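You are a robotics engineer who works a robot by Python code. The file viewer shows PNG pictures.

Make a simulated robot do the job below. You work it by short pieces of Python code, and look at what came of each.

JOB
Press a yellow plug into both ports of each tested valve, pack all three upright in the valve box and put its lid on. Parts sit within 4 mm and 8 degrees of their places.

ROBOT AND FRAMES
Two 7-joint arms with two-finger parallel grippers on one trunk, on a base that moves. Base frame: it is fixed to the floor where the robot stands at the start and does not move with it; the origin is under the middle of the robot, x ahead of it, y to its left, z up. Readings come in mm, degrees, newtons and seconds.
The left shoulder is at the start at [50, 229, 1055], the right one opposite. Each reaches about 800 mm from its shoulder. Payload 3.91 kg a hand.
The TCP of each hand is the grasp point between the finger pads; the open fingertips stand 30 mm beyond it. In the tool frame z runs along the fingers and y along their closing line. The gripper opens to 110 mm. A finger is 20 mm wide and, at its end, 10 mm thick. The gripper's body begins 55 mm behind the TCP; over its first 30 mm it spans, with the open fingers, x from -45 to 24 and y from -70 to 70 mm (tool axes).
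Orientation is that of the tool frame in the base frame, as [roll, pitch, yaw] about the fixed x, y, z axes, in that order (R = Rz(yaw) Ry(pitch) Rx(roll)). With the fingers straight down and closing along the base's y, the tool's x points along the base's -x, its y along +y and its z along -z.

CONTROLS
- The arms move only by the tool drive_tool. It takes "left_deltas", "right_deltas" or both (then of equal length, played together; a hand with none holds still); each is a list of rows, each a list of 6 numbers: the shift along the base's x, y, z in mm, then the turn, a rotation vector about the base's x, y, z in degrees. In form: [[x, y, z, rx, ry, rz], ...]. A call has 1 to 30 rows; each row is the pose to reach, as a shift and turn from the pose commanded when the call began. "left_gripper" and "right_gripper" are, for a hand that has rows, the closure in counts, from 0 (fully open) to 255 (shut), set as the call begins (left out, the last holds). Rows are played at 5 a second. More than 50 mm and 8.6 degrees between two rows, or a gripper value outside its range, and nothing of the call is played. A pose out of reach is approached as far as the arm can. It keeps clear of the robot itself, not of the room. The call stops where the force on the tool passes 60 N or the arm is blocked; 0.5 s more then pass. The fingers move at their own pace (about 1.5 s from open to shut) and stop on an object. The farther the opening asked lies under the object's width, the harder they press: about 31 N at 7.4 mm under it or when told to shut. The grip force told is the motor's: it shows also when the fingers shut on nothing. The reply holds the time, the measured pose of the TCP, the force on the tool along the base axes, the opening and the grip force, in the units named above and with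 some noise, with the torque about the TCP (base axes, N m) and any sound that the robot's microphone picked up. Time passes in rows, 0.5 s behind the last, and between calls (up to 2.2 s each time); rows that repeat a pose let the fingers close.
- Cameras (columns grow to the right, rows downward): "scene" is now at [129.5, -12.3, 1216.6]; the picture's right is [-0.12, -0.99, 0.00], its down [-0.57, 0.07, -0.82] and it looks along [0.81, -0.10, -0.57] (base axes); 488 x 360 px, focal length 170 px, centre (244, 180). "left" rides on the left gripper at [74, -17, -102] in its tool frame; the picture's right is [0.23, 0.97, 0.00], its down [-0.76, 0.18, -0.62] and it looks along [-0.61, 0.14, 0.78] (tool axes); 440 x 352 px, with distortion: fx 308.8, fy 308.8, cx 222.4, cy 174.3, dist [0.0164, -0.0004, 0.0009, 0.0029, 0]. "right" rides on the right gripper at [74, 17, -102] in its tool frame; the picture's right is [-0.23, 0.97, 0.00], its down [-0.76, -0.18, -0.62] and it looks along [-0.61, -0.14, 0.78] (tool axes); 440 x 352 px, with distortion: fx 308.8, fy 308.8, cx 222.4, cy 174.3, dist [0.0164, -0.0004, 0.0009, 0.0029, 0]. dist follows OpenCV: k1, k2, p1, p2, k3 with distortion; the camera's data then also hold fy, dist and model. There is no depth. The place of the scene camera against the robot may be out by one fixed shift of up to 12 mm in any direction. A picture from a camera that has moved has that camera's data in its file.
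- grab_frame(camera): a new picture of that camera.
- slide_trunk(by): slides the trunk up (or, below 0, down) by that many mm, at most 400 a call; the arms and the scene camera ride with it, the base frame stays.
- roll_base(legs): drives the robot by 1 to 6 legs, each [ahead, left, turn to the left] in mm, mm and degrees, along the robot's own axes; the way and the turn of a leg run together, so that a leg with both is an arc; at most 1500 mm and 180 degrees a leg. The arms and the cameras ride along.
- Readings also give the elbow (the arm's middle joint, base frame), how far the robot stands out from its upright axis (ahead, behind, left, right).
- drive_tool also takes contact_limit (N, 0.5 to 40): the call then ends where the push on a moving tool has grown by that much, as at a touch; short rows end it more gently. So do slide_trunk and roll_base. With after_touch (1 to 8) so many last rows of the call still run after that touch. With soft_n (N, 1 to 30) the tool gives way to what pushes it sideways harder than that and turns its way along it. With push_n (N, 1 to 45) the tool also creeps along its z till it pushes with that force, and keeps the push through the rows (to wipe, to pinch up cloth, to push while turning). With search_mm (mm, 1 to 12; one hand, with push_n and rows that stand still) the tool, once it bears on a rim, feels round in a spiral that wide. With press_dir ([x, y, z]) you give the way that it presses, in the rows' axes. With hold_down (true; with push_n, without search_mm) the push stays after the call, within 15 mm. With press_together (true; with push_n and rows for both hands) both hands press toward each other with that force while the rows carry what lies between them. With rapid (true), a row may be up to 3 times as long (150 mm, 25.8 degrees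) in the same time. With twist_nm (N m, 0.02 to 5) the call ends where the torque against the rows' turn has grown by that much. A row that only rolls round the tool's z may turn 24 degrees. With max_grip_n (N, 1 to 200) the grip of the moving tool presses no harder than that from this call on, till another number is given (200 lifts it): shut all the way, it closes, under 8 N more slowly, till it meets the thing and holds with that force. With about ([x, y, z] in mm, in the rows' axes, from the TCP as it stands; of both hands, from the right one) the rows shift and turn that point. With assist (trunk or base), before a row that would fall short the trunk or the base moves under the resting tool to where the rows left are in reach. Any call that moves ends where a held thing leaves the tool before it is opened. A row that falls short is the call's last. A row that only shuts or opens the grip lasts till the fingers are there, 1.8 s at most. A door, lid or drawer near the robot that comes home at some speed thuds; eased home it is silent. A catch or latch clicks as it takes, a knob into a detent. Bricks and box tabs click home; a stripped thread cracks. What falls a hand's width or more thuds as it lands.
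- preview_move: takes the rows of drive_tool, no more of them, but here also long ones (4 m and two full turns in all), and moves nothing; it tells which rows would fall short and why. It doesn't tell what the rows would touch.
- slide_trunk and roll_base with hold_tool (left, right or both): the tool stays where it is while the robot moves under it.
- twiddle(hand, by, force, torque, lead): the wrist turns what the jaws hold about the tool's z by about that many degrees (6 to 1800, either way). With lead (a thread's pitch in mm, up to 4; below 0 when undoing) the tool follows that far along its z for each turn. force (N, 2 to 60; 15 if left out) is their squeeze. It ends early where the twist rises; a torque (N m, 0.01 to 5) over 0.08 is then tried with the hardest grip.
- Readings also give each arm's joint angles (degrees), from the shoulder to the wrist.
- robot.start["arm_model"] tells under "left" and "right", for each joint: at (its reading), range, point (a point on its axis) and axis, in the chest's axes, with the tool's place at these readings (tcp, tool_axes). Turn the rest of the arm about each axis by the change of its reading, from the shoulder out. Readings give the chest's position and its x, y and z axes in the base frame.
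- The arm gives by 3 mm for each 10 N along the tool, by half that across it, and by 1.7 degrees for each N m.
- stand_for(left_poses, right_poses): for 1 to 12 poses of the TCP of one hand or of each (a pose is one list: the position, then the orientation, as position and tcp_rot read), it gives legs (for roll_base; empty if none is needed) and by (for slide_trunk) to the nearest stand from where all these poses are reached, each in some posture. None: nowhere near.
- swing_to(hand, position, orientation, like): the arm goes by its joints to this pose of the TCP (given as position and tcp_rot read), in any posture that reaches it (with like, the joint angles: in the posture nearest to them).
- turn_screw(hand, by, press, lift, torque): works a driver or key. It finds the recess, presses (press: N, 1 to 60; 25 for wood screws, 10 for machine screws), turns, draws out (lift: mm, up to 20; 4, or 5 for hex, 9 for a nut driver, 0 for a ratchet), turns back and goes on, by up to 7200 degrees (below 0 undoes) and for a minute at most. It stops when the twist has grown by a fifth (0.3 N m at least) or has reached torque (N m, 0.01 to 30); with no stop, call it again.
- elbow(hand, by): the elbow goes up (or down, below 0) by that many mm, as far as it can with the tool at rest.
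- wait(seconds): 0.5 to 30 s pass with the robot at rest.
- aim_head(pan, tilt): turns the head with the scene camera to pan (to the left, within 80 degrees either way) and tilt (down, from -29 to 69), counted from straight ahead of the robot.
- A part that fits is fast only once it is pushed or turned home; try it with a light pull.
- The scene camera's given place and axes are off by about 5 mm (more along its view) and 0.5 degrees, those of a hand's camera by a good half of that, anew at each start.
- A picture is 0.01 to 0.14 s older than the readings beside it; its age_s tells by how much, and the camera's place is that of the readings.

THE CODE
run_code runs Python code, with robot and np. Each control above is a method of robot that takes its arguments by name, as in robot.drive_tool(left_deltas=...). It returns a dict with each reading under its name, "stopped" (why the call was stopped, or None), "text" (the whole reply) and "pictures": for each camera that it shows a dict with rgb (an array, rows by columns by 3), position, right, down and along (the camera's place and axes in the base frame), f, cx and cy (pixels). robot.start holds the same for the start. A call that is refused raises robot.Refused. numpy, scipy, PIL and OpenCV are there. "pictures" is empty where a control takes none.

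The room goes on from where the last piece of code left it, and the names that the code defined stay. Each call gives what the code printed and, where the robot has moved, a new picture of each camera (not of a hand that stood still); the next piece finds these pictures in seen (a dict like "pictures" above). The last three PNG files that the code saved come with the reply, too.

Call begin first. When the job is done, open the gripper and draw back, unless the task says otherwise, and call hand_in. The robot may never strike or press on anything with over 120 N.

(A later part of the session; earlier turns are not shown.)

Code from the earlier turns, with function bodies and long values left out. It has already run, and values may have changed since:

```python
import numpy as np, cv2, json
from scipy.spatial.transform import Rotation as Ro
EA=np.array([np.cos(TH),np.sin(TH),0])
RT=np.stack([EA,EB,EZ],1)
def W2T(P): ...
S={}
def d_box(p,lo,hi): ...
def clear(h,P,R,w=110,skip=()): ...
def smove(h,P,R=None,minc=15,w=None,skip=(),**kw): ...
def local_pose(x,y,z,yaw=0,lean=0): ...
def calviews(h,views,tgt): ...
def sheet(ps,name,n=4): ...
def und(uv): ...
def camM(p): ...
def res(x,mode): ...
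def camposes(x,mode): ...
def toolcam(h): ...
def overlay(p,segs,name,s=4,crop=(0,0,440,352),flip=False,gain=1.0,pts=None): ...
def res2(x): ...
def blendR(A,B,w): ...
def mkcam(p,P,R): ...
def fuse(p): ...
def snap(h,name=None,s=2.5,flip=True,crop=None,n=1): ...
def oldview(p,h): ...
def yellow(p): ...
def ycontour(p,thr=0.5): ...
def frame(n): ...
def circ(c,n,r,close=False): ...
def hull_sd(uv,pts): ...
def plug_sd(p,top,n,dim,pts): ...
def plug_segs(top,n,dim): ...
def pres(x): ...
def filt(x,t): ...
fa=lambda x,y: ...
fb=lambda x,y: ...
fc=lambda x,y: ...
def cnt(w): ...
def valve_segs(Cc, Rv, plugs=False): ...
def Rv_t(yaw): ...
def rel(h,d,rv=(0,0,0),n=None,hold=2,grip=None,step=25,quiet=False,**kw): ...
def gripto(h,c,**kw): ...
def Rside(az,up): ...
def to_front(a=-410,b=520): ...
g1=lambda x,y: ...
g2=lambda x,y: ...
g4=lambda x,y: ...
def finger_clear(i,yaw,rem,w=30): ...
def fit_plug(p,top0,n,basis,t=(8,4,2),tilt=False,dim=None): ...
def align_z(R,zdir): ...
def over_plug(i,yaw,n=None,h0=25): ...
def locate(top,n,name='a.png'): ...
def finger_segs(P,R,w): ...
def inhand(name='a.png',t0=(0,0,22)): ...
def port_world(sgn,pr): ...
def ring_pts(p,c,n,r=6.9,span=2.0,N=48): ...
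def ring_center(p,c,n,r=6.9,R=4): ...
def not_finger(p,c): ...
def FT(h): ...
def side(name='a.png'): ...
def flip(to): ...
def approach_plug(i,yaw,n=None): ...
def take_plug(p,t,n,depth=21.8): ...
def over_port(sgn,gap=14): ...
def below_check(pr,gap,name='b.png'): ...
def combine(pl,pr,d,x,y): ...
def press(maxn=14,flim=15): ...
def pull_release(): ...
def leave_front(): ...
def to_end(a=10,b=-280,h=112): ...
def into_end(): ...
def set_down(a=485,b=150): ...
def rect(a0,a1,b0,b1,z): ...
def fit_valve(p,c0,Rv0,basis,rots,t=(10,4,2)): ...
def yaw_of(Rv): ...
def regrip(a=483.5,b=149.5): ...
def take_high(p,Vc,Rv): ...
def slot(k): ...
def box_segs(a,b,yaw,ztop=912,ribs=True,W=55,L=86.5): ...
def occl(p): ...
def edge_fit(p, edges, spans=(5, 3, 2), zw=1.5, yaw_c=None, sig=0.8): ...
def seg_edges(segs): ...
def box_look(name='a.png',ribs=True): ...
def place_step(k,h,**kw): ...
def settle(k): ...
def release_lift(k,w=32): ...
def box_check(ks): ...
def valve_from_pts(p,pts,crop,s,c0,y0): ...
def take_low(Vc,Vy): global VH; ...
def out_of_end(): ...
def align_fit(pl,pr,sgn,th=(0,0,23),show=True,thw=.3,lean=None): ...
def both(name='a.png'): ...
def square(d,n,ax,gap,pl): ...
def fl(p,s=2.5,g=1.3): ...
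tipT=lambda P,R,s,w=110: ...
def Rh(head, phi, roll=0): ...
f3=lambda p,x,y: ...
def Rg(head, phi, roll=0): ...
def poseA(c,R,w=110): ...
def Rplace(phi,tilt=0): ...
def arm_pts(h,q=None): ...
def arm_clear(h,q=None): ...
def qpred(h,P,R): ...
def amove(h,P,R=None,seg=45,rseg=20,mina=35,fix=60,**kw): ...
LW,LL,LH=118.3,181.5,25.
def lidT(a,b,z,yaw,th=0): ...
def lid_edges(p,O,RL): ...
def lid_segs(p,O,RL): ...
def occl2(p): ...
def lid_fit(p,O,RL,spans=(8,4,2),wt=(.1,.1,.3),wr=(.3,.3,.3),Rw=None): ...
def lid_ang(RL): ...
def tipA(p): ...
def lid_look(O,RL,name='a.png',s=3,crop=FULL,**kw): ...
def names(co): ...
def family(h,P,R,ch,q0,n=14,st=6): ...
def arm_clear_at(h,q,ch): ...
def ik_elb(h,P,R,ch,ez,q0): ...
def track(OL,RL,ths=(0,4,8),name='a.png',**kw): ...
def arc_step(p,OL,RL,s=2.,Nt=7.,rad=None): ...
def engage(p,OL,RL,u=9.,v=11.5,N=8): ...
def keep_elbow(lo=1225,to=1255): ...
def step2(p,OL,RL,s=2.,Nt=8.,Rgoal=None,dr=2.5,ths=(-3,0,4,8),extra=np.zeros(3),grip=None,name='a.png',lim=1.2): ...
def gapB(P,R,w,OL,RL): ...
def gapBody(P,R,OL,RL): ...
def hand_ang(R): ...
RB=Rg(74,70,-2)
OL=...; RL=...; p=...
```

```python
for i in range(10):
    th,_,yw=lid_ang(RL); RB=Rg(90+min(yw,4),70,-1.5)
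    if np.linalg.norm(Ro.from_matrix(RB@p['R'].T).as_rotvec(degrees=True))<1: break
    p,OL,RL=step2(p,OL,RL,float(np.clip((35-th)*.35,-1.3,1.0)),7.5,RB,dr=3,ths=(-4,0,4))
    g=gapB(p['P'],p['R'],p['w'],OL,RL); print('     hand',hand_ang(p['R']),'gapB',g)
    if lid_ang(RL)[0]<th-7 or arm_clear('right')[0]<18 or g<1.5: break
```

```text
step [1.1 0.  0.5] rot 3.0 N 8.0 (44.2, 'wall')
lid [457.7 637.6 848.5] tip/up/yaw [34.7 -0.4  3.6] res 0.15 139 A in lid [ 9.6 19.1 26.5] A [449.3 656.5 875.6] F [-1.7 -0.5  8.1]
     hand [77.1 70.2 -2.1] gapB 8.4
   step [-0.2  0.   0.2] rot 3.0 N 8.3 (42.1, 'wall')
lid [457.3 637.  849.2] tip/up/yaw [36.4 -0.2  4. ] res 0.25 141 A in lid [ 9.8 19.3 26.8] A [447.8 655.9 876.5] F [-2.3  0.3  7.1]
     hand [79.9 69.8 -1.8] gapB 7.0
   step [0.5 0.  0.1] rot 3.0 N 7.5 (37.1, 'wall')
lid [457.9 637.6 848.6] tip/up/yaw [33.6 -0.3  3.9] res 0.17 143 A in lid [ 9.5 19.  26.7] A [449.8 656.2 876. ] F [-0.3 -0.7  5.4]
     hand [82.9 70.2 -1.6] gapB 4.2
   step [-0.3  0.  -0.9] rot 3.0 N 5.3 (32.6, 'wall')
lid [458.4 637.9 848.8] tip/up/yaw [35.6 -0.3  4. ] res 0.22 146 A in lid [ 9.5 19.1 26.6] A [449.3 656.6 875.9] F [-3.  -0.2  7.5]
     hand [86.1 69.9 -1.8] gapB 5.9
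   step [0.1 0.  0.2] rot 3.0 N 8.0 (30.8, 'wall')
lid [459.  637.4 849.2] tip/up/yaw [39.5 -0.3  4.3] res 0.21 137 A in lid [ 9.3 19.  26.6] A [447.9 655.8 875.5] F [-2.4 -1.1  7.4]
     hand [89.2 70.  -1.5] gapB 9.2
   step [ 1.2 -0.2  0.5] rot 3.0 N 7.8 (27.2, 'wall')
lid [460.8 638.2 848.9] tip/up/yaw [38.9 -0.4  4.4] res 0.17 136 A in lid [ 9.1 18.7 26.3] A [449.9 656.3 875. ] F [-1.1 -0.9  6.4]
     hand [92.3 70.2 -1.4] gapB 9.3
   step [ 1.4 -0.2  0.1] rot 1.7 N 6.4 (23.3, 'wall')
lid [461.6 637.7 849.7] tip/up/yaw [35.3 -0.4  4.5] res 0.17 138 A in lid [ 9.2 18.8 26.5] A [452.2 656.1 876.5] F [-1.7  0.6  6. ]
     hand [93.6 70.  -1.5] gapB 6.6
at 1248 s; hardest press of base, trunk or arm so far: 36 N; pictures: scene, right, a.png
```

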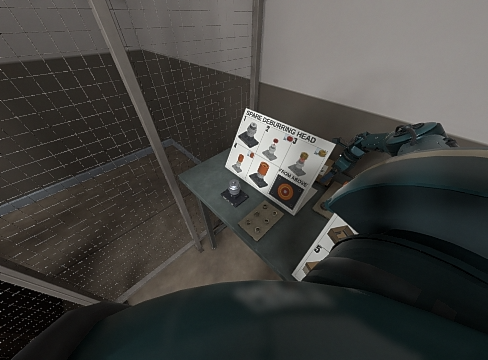

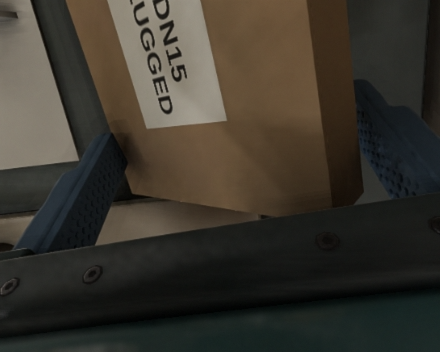

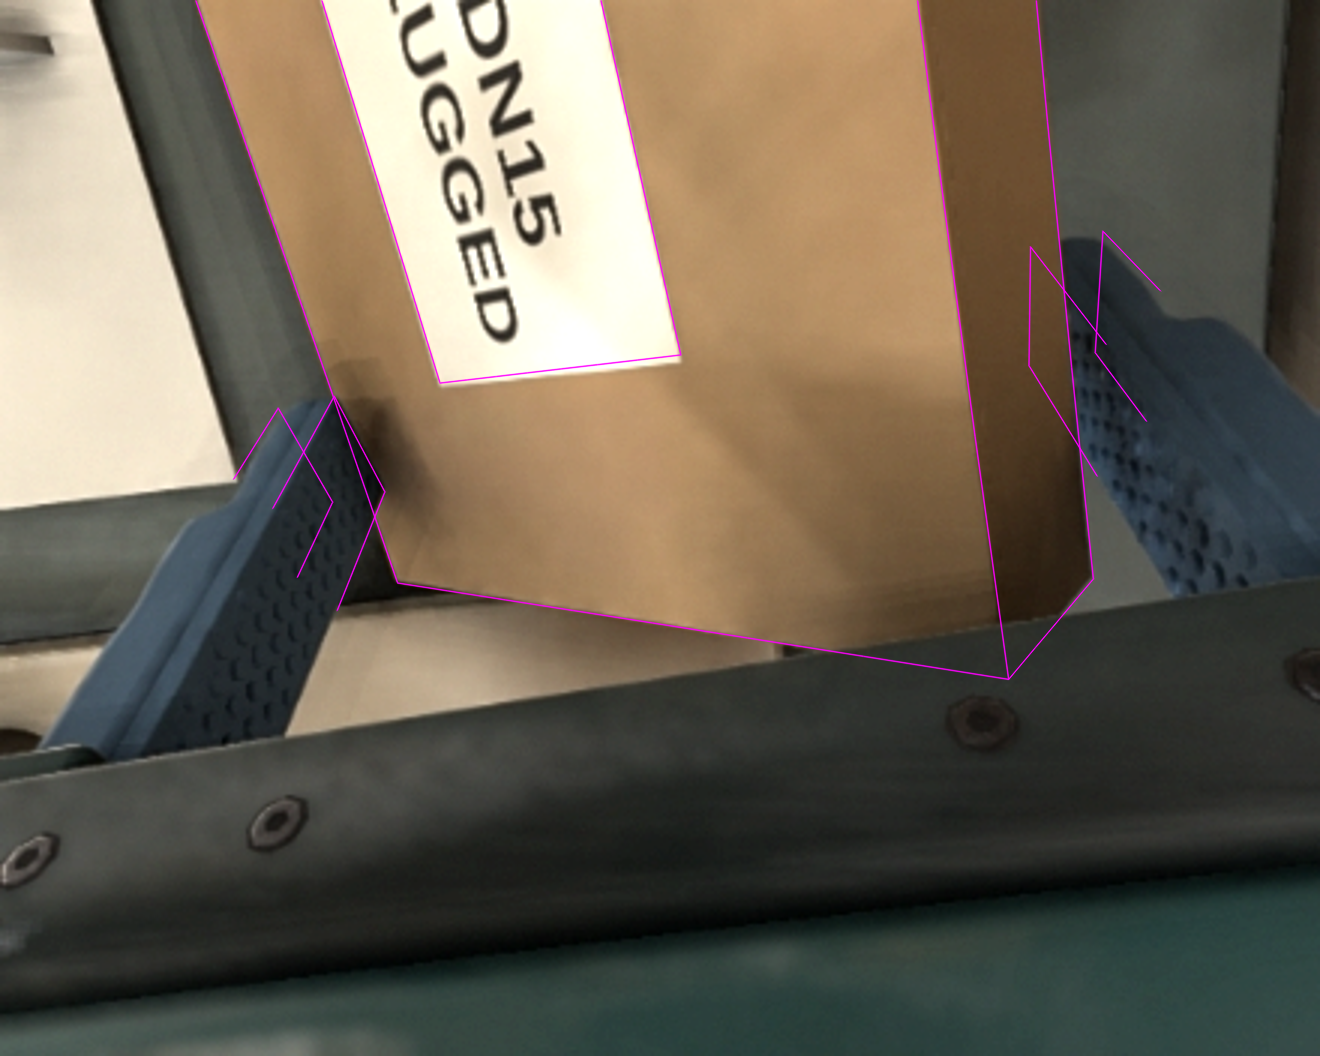

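```python
GC=0
for i in range(4):
    th=lid_ang(RL)[0]; GC+=8
    p,OL,RL=step2(p,OL,RL,float(np.clip((37-th)*.3,-1.0,.7)),7,None,ths=(-4,0,4),extra=-1.72*p['R'][:,1],grip=GC)
    g=gapB(p['P'],p['R'],p['w'],OL,RL); print('     w',p['w'],'grip',S['right_grasp_force'],'gapB',g)
    if lid_ang(RL)[0]<th-7 or g<1.0 or S['right_grasp_force']>2: break
```

```text
   step [-0.4  0.  -0.4] rot 0.0 N 6.2 (24.7, 'wall')
lid [461.8 638.  849.7] tip/up/yaw [36.8 -0.5  4.7] res 0.16 139 A in lid [ 9.1 18.7 26.3] A [451.8 656.2 876.1] F [-2.1 -0.1  6.7]
     w 107.2 grip 0.6 gapB 4.9
   step [-0.1  0.  -0. ] rot 0.0 N 7.0 (26.3, 'wall')
lid [460.7 638.  849.9] tip/up/yaw [35.1 -0.6  4.6] res 0.16 145 A in lid [ 9.  18.7 26.4] A [451.5 656.3 876.5] F [0.7 0.1 6.8]
     w 104.6 grip 3.6 gapB 0.8
at 1251 s; hardest press of base, trunk or arm so far: 36 N; pictures: scene, right, a.png
```

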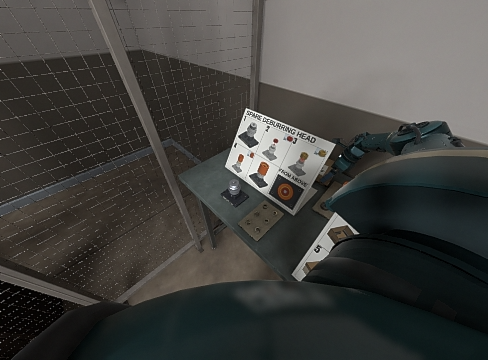

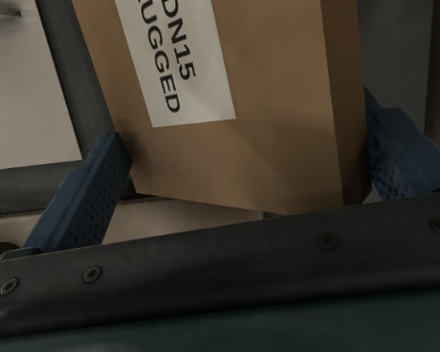

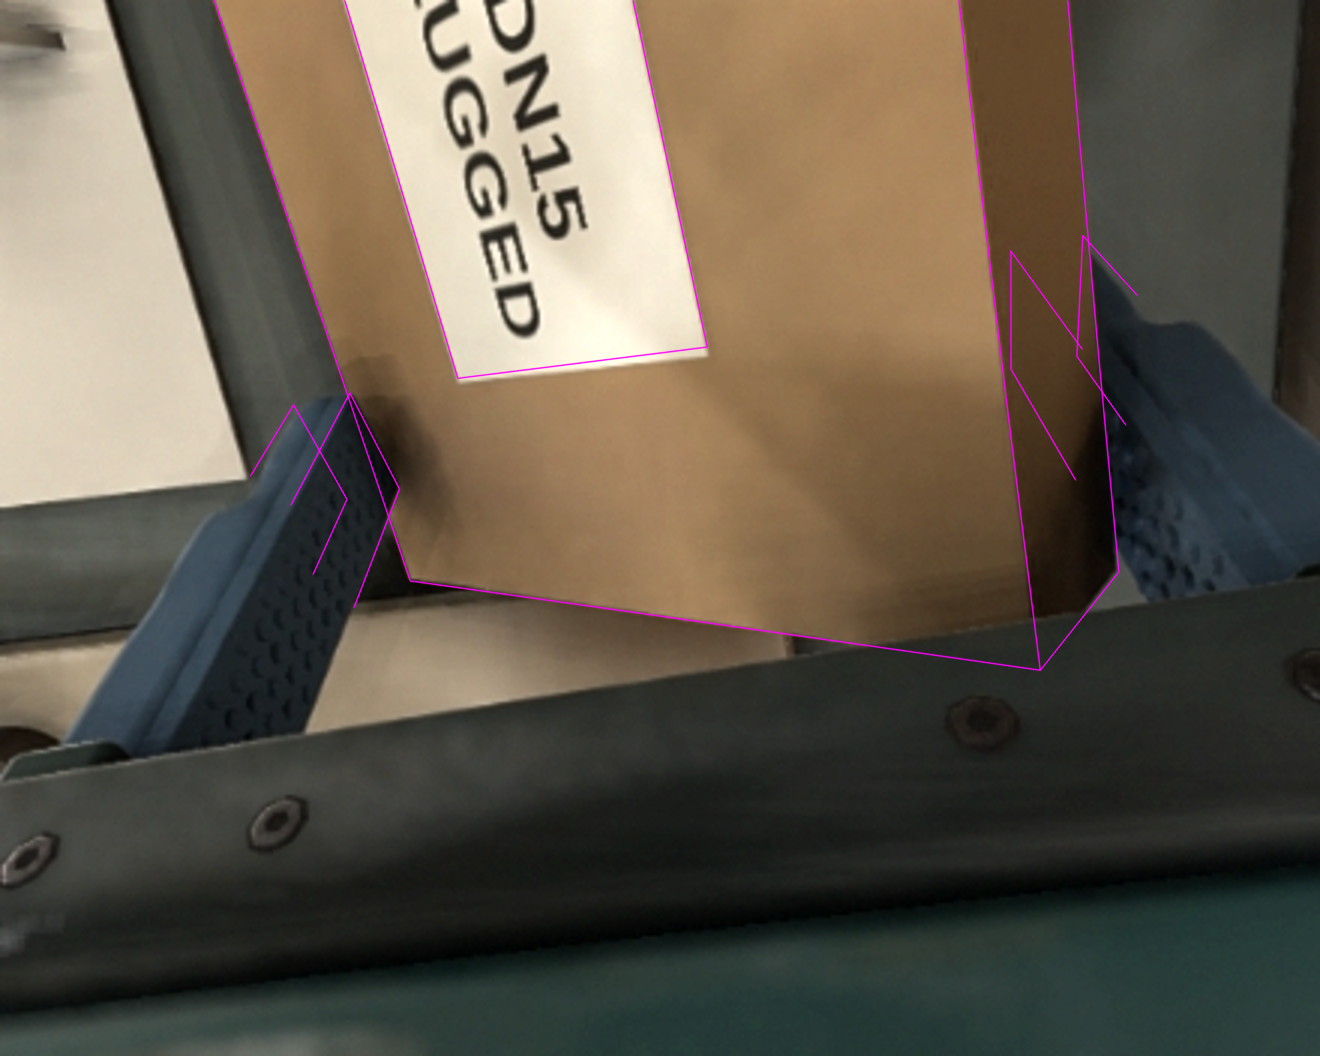

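```python
from scipy.optimize import brentq
def roll_step(p,OL,RL,dc=8,Ft=5.,dx=0.):
    global GC
    th,_,yw=lid_ang(RL); Y=Rv_t(yw); t0=np.radians(th); A=(tipA(p)-OL)@Y; Bp=LW*np.array([np.cos(t0),np.sin(t0)]); H=Bp[1]-A[2]; w0=Bp[0]-A[0]; dw=dc*110/255
    k=w0*np.sin(t0)-H*np.cos(t0); g=lambda t:(w0-dw)*np.sin(t)-H*np.cos(t)-k
    t1=brentq(g,t0-.01,np.pi/2) if g(np.pi/2)>0 else np.pi/2
    B1=LW*np.array([np.cos(t1),np.sin(t1)]); f=RT@FT('right')@Y
    d=np.array([B1[0]-Bp[0]+dw/2+dx,np.clip(f[1]*.25,-.6,.6) if abs(f[1])>.8 else 0,B1[1]-Bp[1]+np.clip((f[2]-Ft)*.35,-1.5,2)])
    GC=min(255,GC+dc); rel('right',Y@d,quiet=True,hold=3,n=1,grip=GC); print('   step',d.round(1),'H',round(H,1),'w',S['right_width'],'grip',S['right_grasp_force'],arm_clear('right'))
    dt=np.degrees(t1-t0); return track(OL,RL,ths=(0,dt,dt+3))
for i in range(5):
    th=lid_ang(RL)[0]; p,OL,RL=roll_step(p,OL,RL)
    if lid_ang(RL)[0]<th-3 or S['right_grasp_force']>22 or arm_clear('right')[0]<18: break
```

```text
step [0.4 0.  2.4] H 41.4 w 101.4 grip 6.8 (27.6, 'wall')
lid [460.5 637.2 849.3] tip/up/yaw [36.2 -0.6  4.3] res 0.14 142 A in lid [11.6 18.3 26.3] A [453.  655.2 877.1] F [ 0.7 -1.   5.9]
STOPPED: stopped in row 4 (right hand): the held thing left the tool; the commanded pose is now the measured one
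  >> stopped in row 4 (right hand): the held thing left the tool; the commanded pose is now the measured one
   step [ 0.3 -0.3  2.2] H 42.0 w 95.8 grip 0.2 (24.8, 'wall')
lid [459.3 637.  849.2] tip/up/yaw [37.1 -0.6  3.4] res 0.15 144 A in lid [18.1 17.4 26.6] A [456.6 654.6 881.2] F [-0.8  0.4  0.5]
STOPPED: stopped in row 3 (right hand): the held thing left the tool; the commanded pose is now the measured one
  >> stopped in row 3 (right hand): the held thing left the tool; the commanded pose is now the measured one
   step [0.2 0.  0.5] H 39.4 w 92.2 grip 1.2 (25.0, 'wall')
lid [458.7 638.2 850. ] tip/up/yaw [38.2 -0.6  3.4] res 0.18 146 A in lid [21.4 17.5 26.5] A [458.  656.  883.9] F [ 0.3 -0.5  1.8]
   step [0. 0. 1.] H 39.3 w 89.4 grip 2.1 (24.4, 'wall')
lid [456.5 639.  849.9] tip/up/yaw [36.5 -0.4  2.5] res 0.15 147 A in lid [22.9 16.7 26.7] A [458.4 656.1 884.8] F [ 0.3 -0.1  1.5]
STOPPED: stopped in row 3 (right hand): the held thing left the tool; the commanded pose is now the measured one
  >> stopped in row 3 (right hand): the held thing left the tool; the commanded pose is now the measured one
   step [0.1 0.  0.9] H 35.4 w 85.4 grip 0.0 (22.6, 'wall')
lid [451.2 639.6 849.4] tip/up/yaw [35.4 -0.3  1.1] res 0.13 150 A in lid [32.4 16.3 26.6] A [461.8 656.4 889.8] F [0.2 0.  0.1]
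at 1258 s; hardest press of base, trunk or arm so far: 36 N; pictures: scene, right, a.png
```

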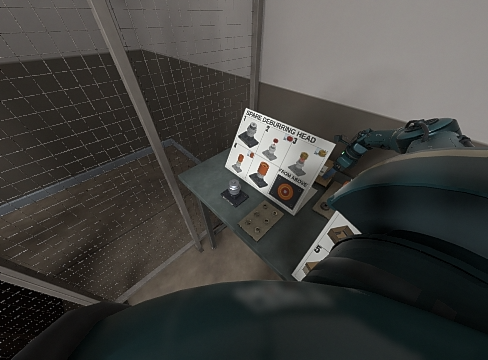

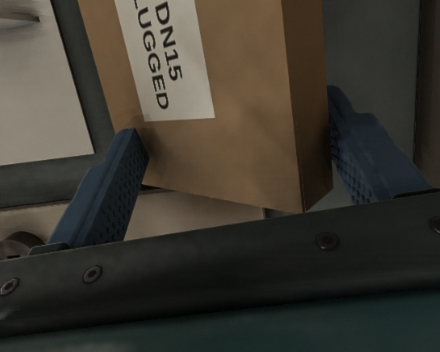

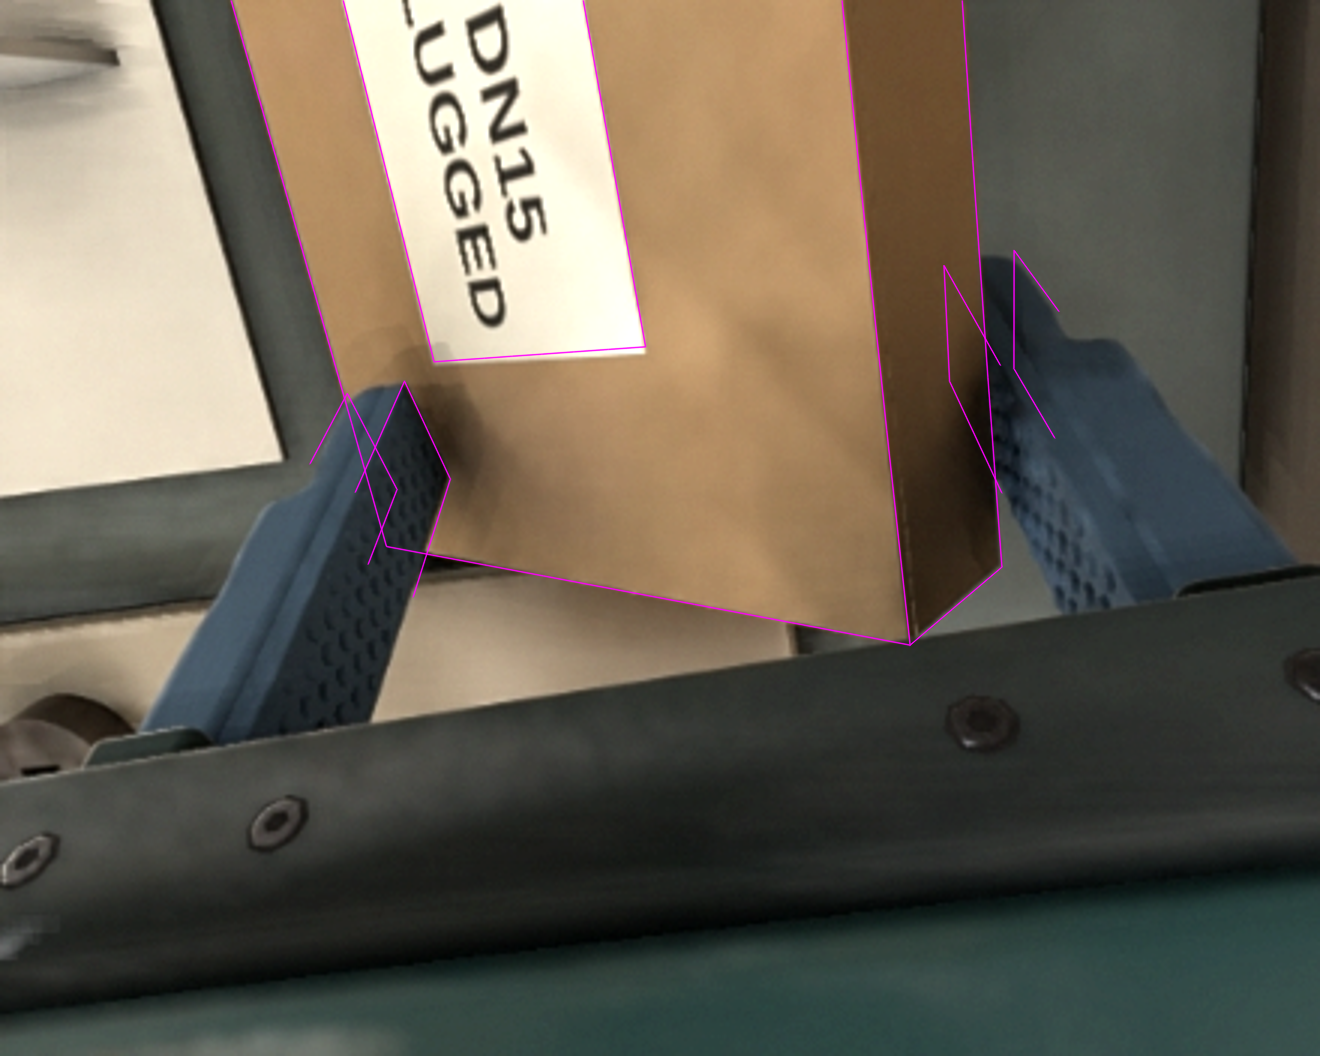

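```python
r=rel('right',[0,0,-1.5],hold=7,grip=255,max_grip_n=12)
p,OL,RL=track(OL,RL,ths=(0,3,6,10)); print(S['right_width'],S['right_grasp_force'])
```

```text
right T [507.1 657.5 921.6] W [1101.8  336.8  921.6] rpy [-176.8, -20.8, 61.1] F [1.6, -0.3, 7.4] w 80.1 g 10.6 elbT [ 280.  476. 1234.]
lid [451.4 639.2 849.8] tip/up/yaw [36.4 -0.3  1.3] res 0.19 155 A in lid [37.  17.  26.1] A [465.2 656.7 892.7] F [0.3 0.3 7.2]
80.1 10.6
at 1261 s; hardest press of base, trunk or arm so far: 36 N; pictures: scene, right, a.png
```

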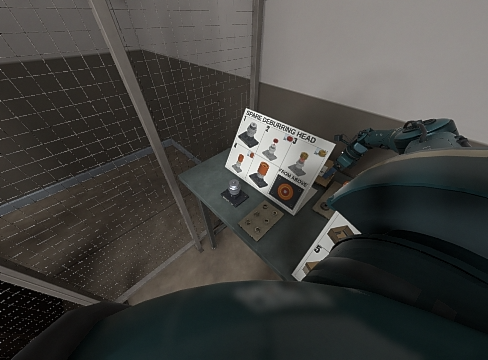

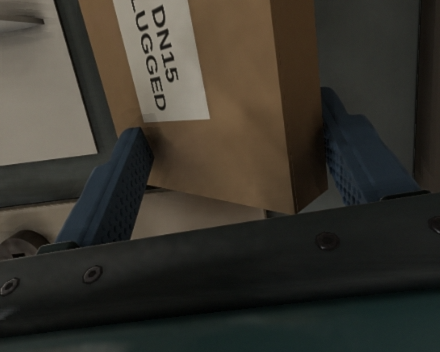

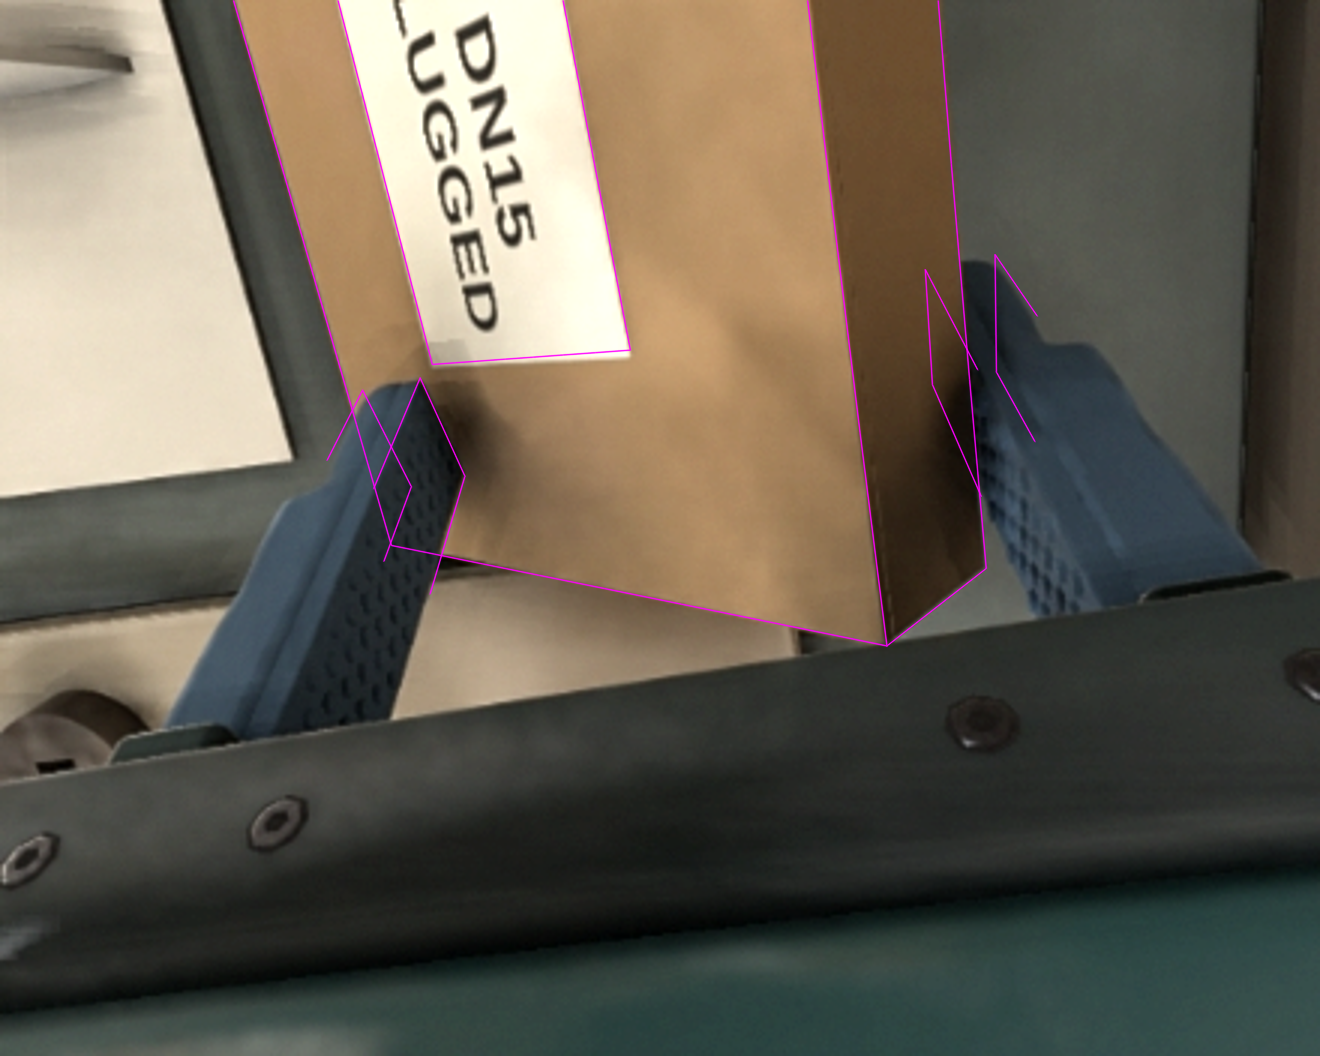

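```python
def Hnow(p,OL,RL): return round(float((OL+RL@np.array([LW,15,0])-tipA(p))[2]),1)
r=rel('right',[0,0,8]-1.5*EA,n=4,hold=2)
p,OL,RL=track(OL,RL,ths=(0,3,6,10)); print(S['right_width'],S['right_grasp_force'],'H',Hnow(p,OL,RL),arm_clear('right'))
```

```text
right T [503.9 658.1 929.4] W [1099.3  338.9  929.4] rpy [-176.9, -21.0, 60.9] F [1.2, 0.8, 8.0] w 68.6 g 9.3 elbT [ 279.  468. 1245.]
lid [450.1 638.9 849.3] tip/up/yaw [41.9 -0.4  1.5] res 0.15 150 A in lid [47.7 17.5 25.5] A [468.1 657.2 900.1] F [ 0.7 -0.3  9.8]
68.3 12.1 H 28.2 (23.2, 'wall')
at 1263 s; hardest press of base, trunk or arm so far: 36 N; pictures: scene, right, a.png
```

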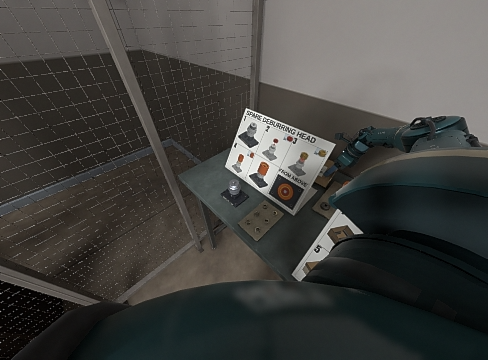

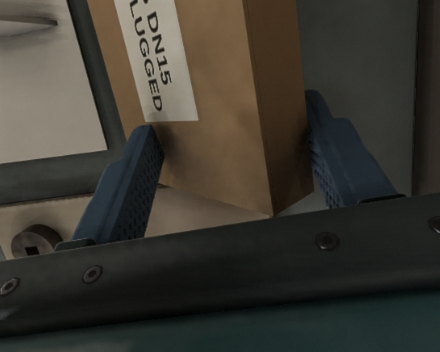

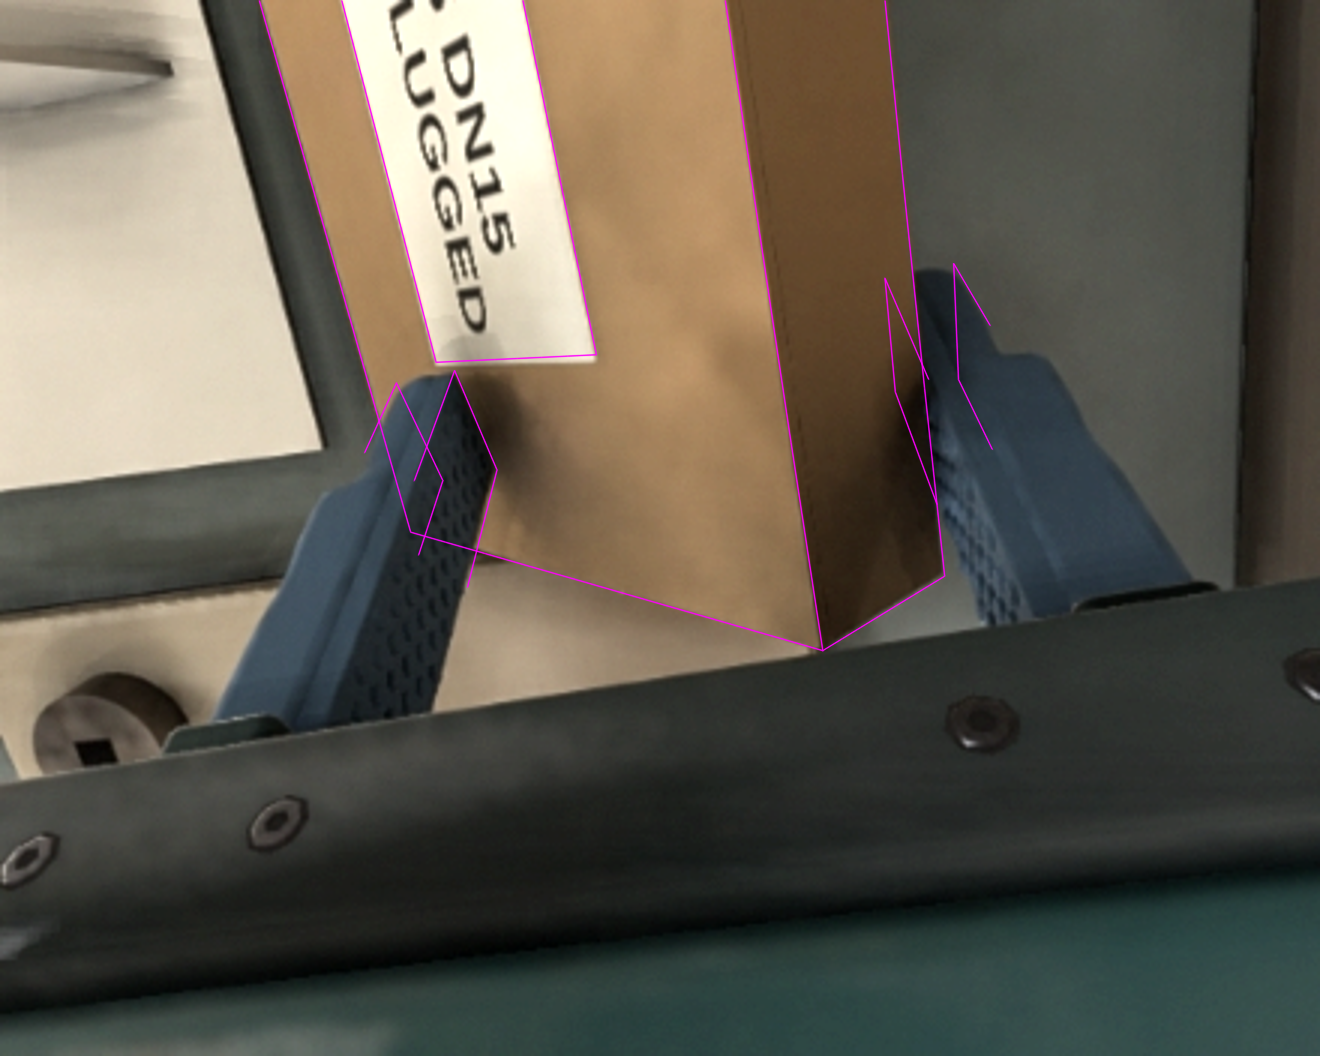

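```python
for dz,da in ((12,-5),(11,-8),(8,-10)):
    th=lid_ang(RL)[0]
    r=rel('right',[0,0,dz]+da*EA,n=6,hold=2)
    p,OL,RL=track(OL,RL,ths=(4,7,10,13,17)); print(S['right_width'],S['right_grasp_force'],'H',Hnow(p,OL,RL),arm_clear('right'))
    if r['stopped'] or lid_ang(RL)[0]<th+2 or arm_clear('right')[0]<18: break
```

```text
right T [497.6 656.8 941. ] W [1093.3  341.   941. ] rpy [-177.0, -20.6, 61.1] F [-1.8, 1.1, 4.6] w 57.0 g 10.0 elbT [ 280.  455. 1253.]
lid [449.6 637.6 849.6] tip/up/yaw [49.7 -0.3  1.7] res 0.29 149 A in lid [59.5 18.3 25.9] A [467.9 656.8 911.6] F [-1.3  0.4  5. ]
56.7 9.9 H 28.0 (30.0, 'wall')
right T [489.6 658.4 952.4] W [1087.2  346.5  952.4] rpy [-177.1, -20.8, 61.0] F [-1.3, 0.5, 3.7] w 46.6 g 10.5 elbT [ 284.  438. 1262.]
lid [452.2 636.7 848.8] tip/up/yaw [68.8 -0.4  1.9] res 0.08 133 A in lid [73.1 20.1 13.1] A [465.8 657.8 921.5] F [-1.1  0.4  4.5]
46.6 10.5 H 37.4 (38.2, 'wall')
right T [481.8 658.7 958.2] W [1080.7  350.8  958.2] rpy [-177.2, -20.7, 61.3] F [-1.0, 0.8, 4.7] w 38.3 g 11.5 elbT [ 280.  426. 1269.]
lid [450.5 636.5 848.9] tip/up/yaw [76.8 -0.3  2.8] res 0.14 99 A in lid [80.6 21.   6.8] A [461.3 658.5 928.8] F [-2.1 -0.2  4.1]
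38.0 11.2 H 35.2 (47.5, 'wall')
at 1270 s; hardest press of base, trunk or arm so far: 36 N; pictures: scene, right, a.png
```

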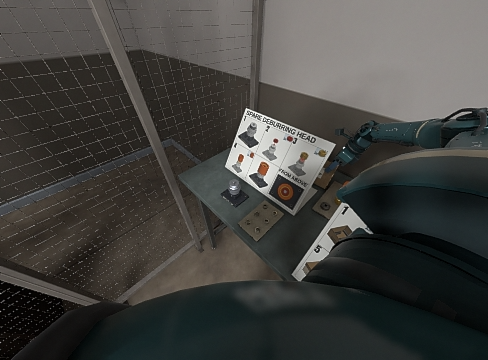

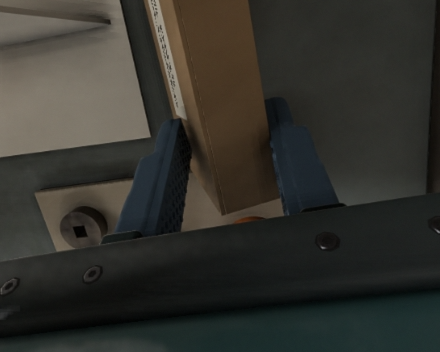

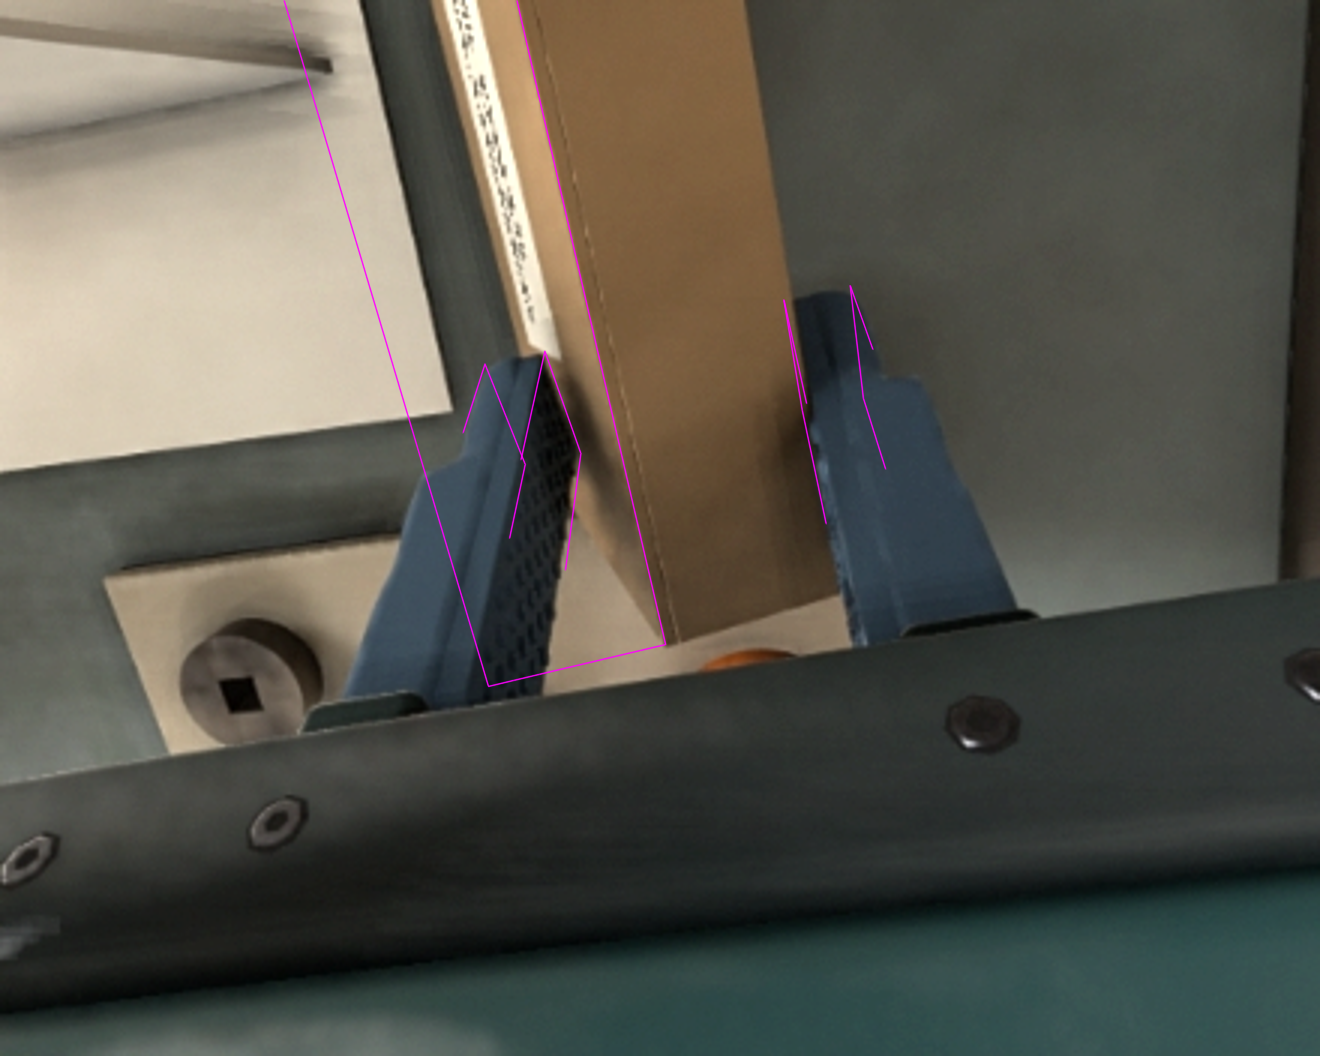

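```python
for dz,da in ((5,-7),(3,-5)):
    r=rel('right',[0,0,dz]+da*EA,n=5,hold=3); print(arm_clear('right'))
    if r['stopped']: break
p=snap('right','a.png',3,flip=False,n=2); print(W2T(tipA(p)),hand_ang(p['R']))
```

```text
STOPPED: stopped in row 5 (right hand): the held thing left the tool; the commanded pose is now the measured one
  >> stopped in row 5 (right hand): the held thing left the tool; the commanded pose is now the measured one
right T [476.1 655.9 961.2] W [1074.3  351.3  961.2] rpy [-177.3, -20.7, 61.0] F [-0.4, 0.7, 3.0] w 25.3 g 10.3 elbT [ 282.  419. 1272.]
(52.2, 'wall')
[462.51 656.77 930.86] [92.9 69.4 -2.5]
at 1272 s; hardest press of base, trunk or arm so far: 36 N; pictures: scene, right, a.png
```

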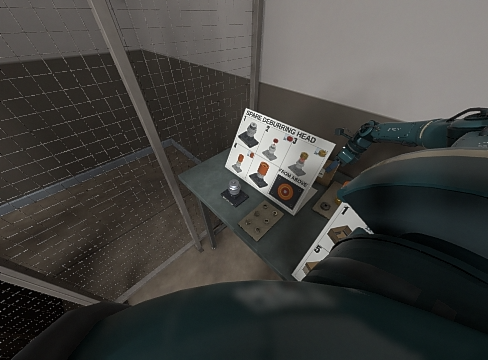

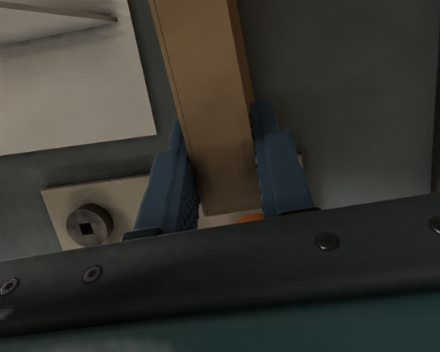

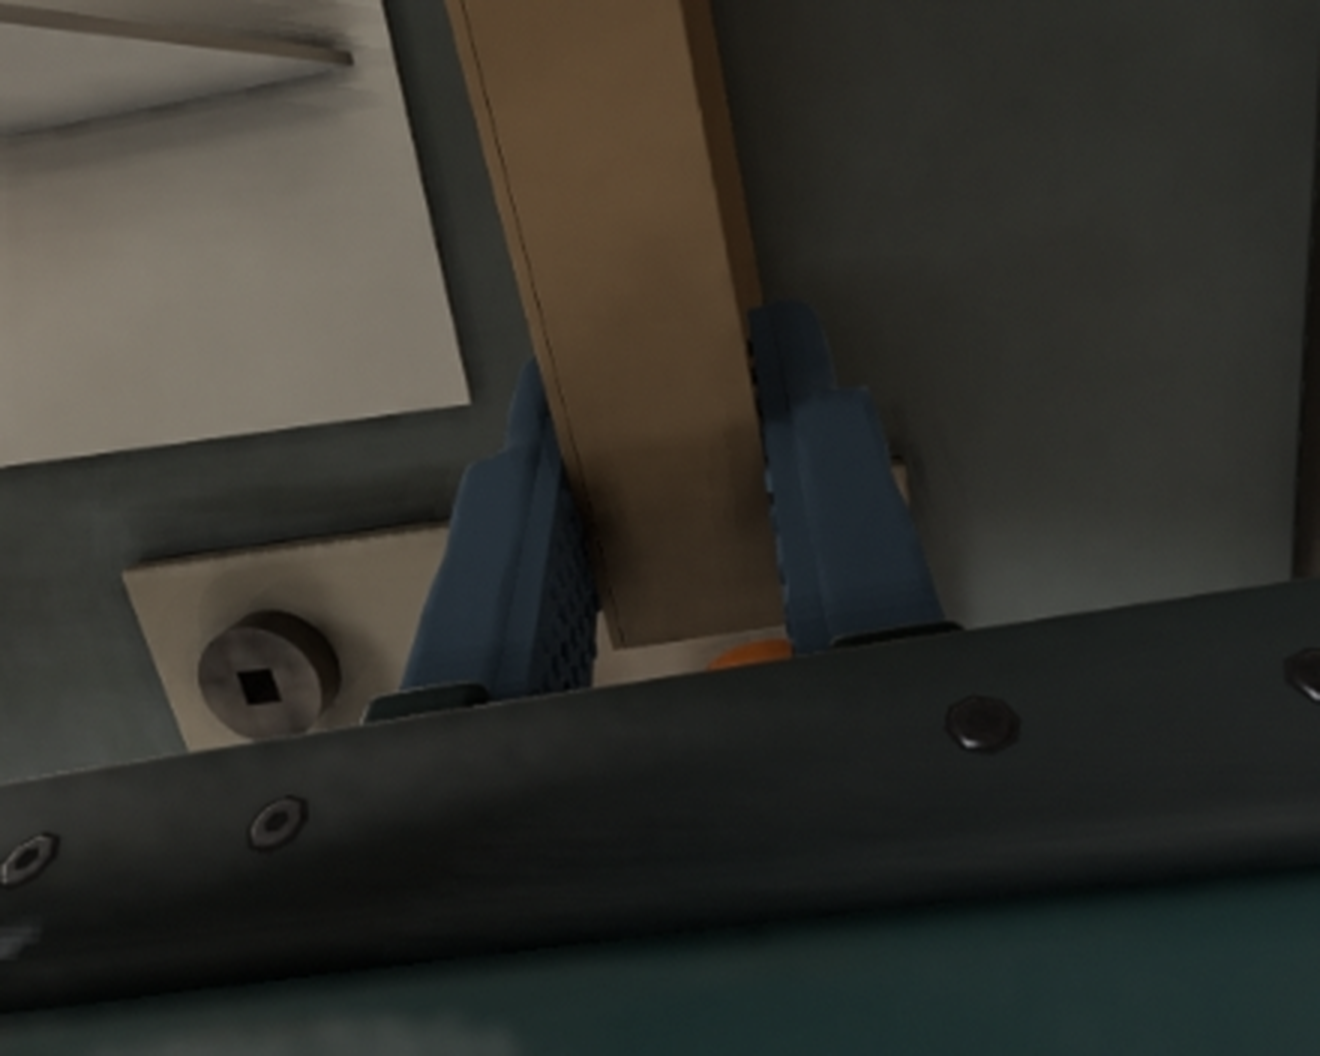

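```python
def lid_from_hand(p,u,v,phi):
    z=p['R'][:,2]; x=p['R'][:,0]; y=p['R'][:,1]; c_,s_=np.cos(np.radians(phi)),np.sin(np.radians(phi))
    R_=np.c_[c_*x-s_*z,s_*x+c_*z,-y]; return tipA(p)-R_@np.array([u,v,25.]),R_
OL,RL=lid_from_hand(p,82,20,69.5)
UP=dict(wt=(.2,.2,.5),wr=(.3,.5,.3))
p,OL,RL=lid_look(OL,RL,'b.png',**UP)
foot=OL+RL@np.array([0,20,12.5])
rv=Ro.from_matrix(Rg(92,69.5,0)@p['R'].T).as_rotvec(degrees=True)
rel('right',[0,0,0],rv,n=3,hold=3,about=[float(v) for v in foot-p['P']])
p=snap('right'); OL,RL=lid_from_hand(p,82,20,69.5); p,OL,RL=lid_look(OL,RL,**UP); print(hand_ang(p['R']))
```

```text
lid [481.9 639.7 850.1] tip/up/yaw [85.9  0.6  2.8] res 0.09 72 A in lid [79.  18.9 24.2] A [462.5 656.8 930.9] F [ 0.1 -0.2  1.3]
right T [471.9 654.6 961. ] W [1070.1  352.3  961. ] rpy [179.9, -20.5, 61.2] F [0.5, -0.2, 3.8] w 25.2 g 10.8 elbT [ 278.  401. 1274.]
lid [481.7 638.7 850.8] tip/up/yaw [88.4  0.5  2.1] res 0.09 71 A in lid [78.8 18.8 24.3] A [458.9 656.  930.4] F [ 0.8 -0.5  3.6]
[92.2 69.5  0. ]
at 1275 s; hardest press of base, trunk or arm so far: 36 N; pictures: scene, right, b.png, a.png
```

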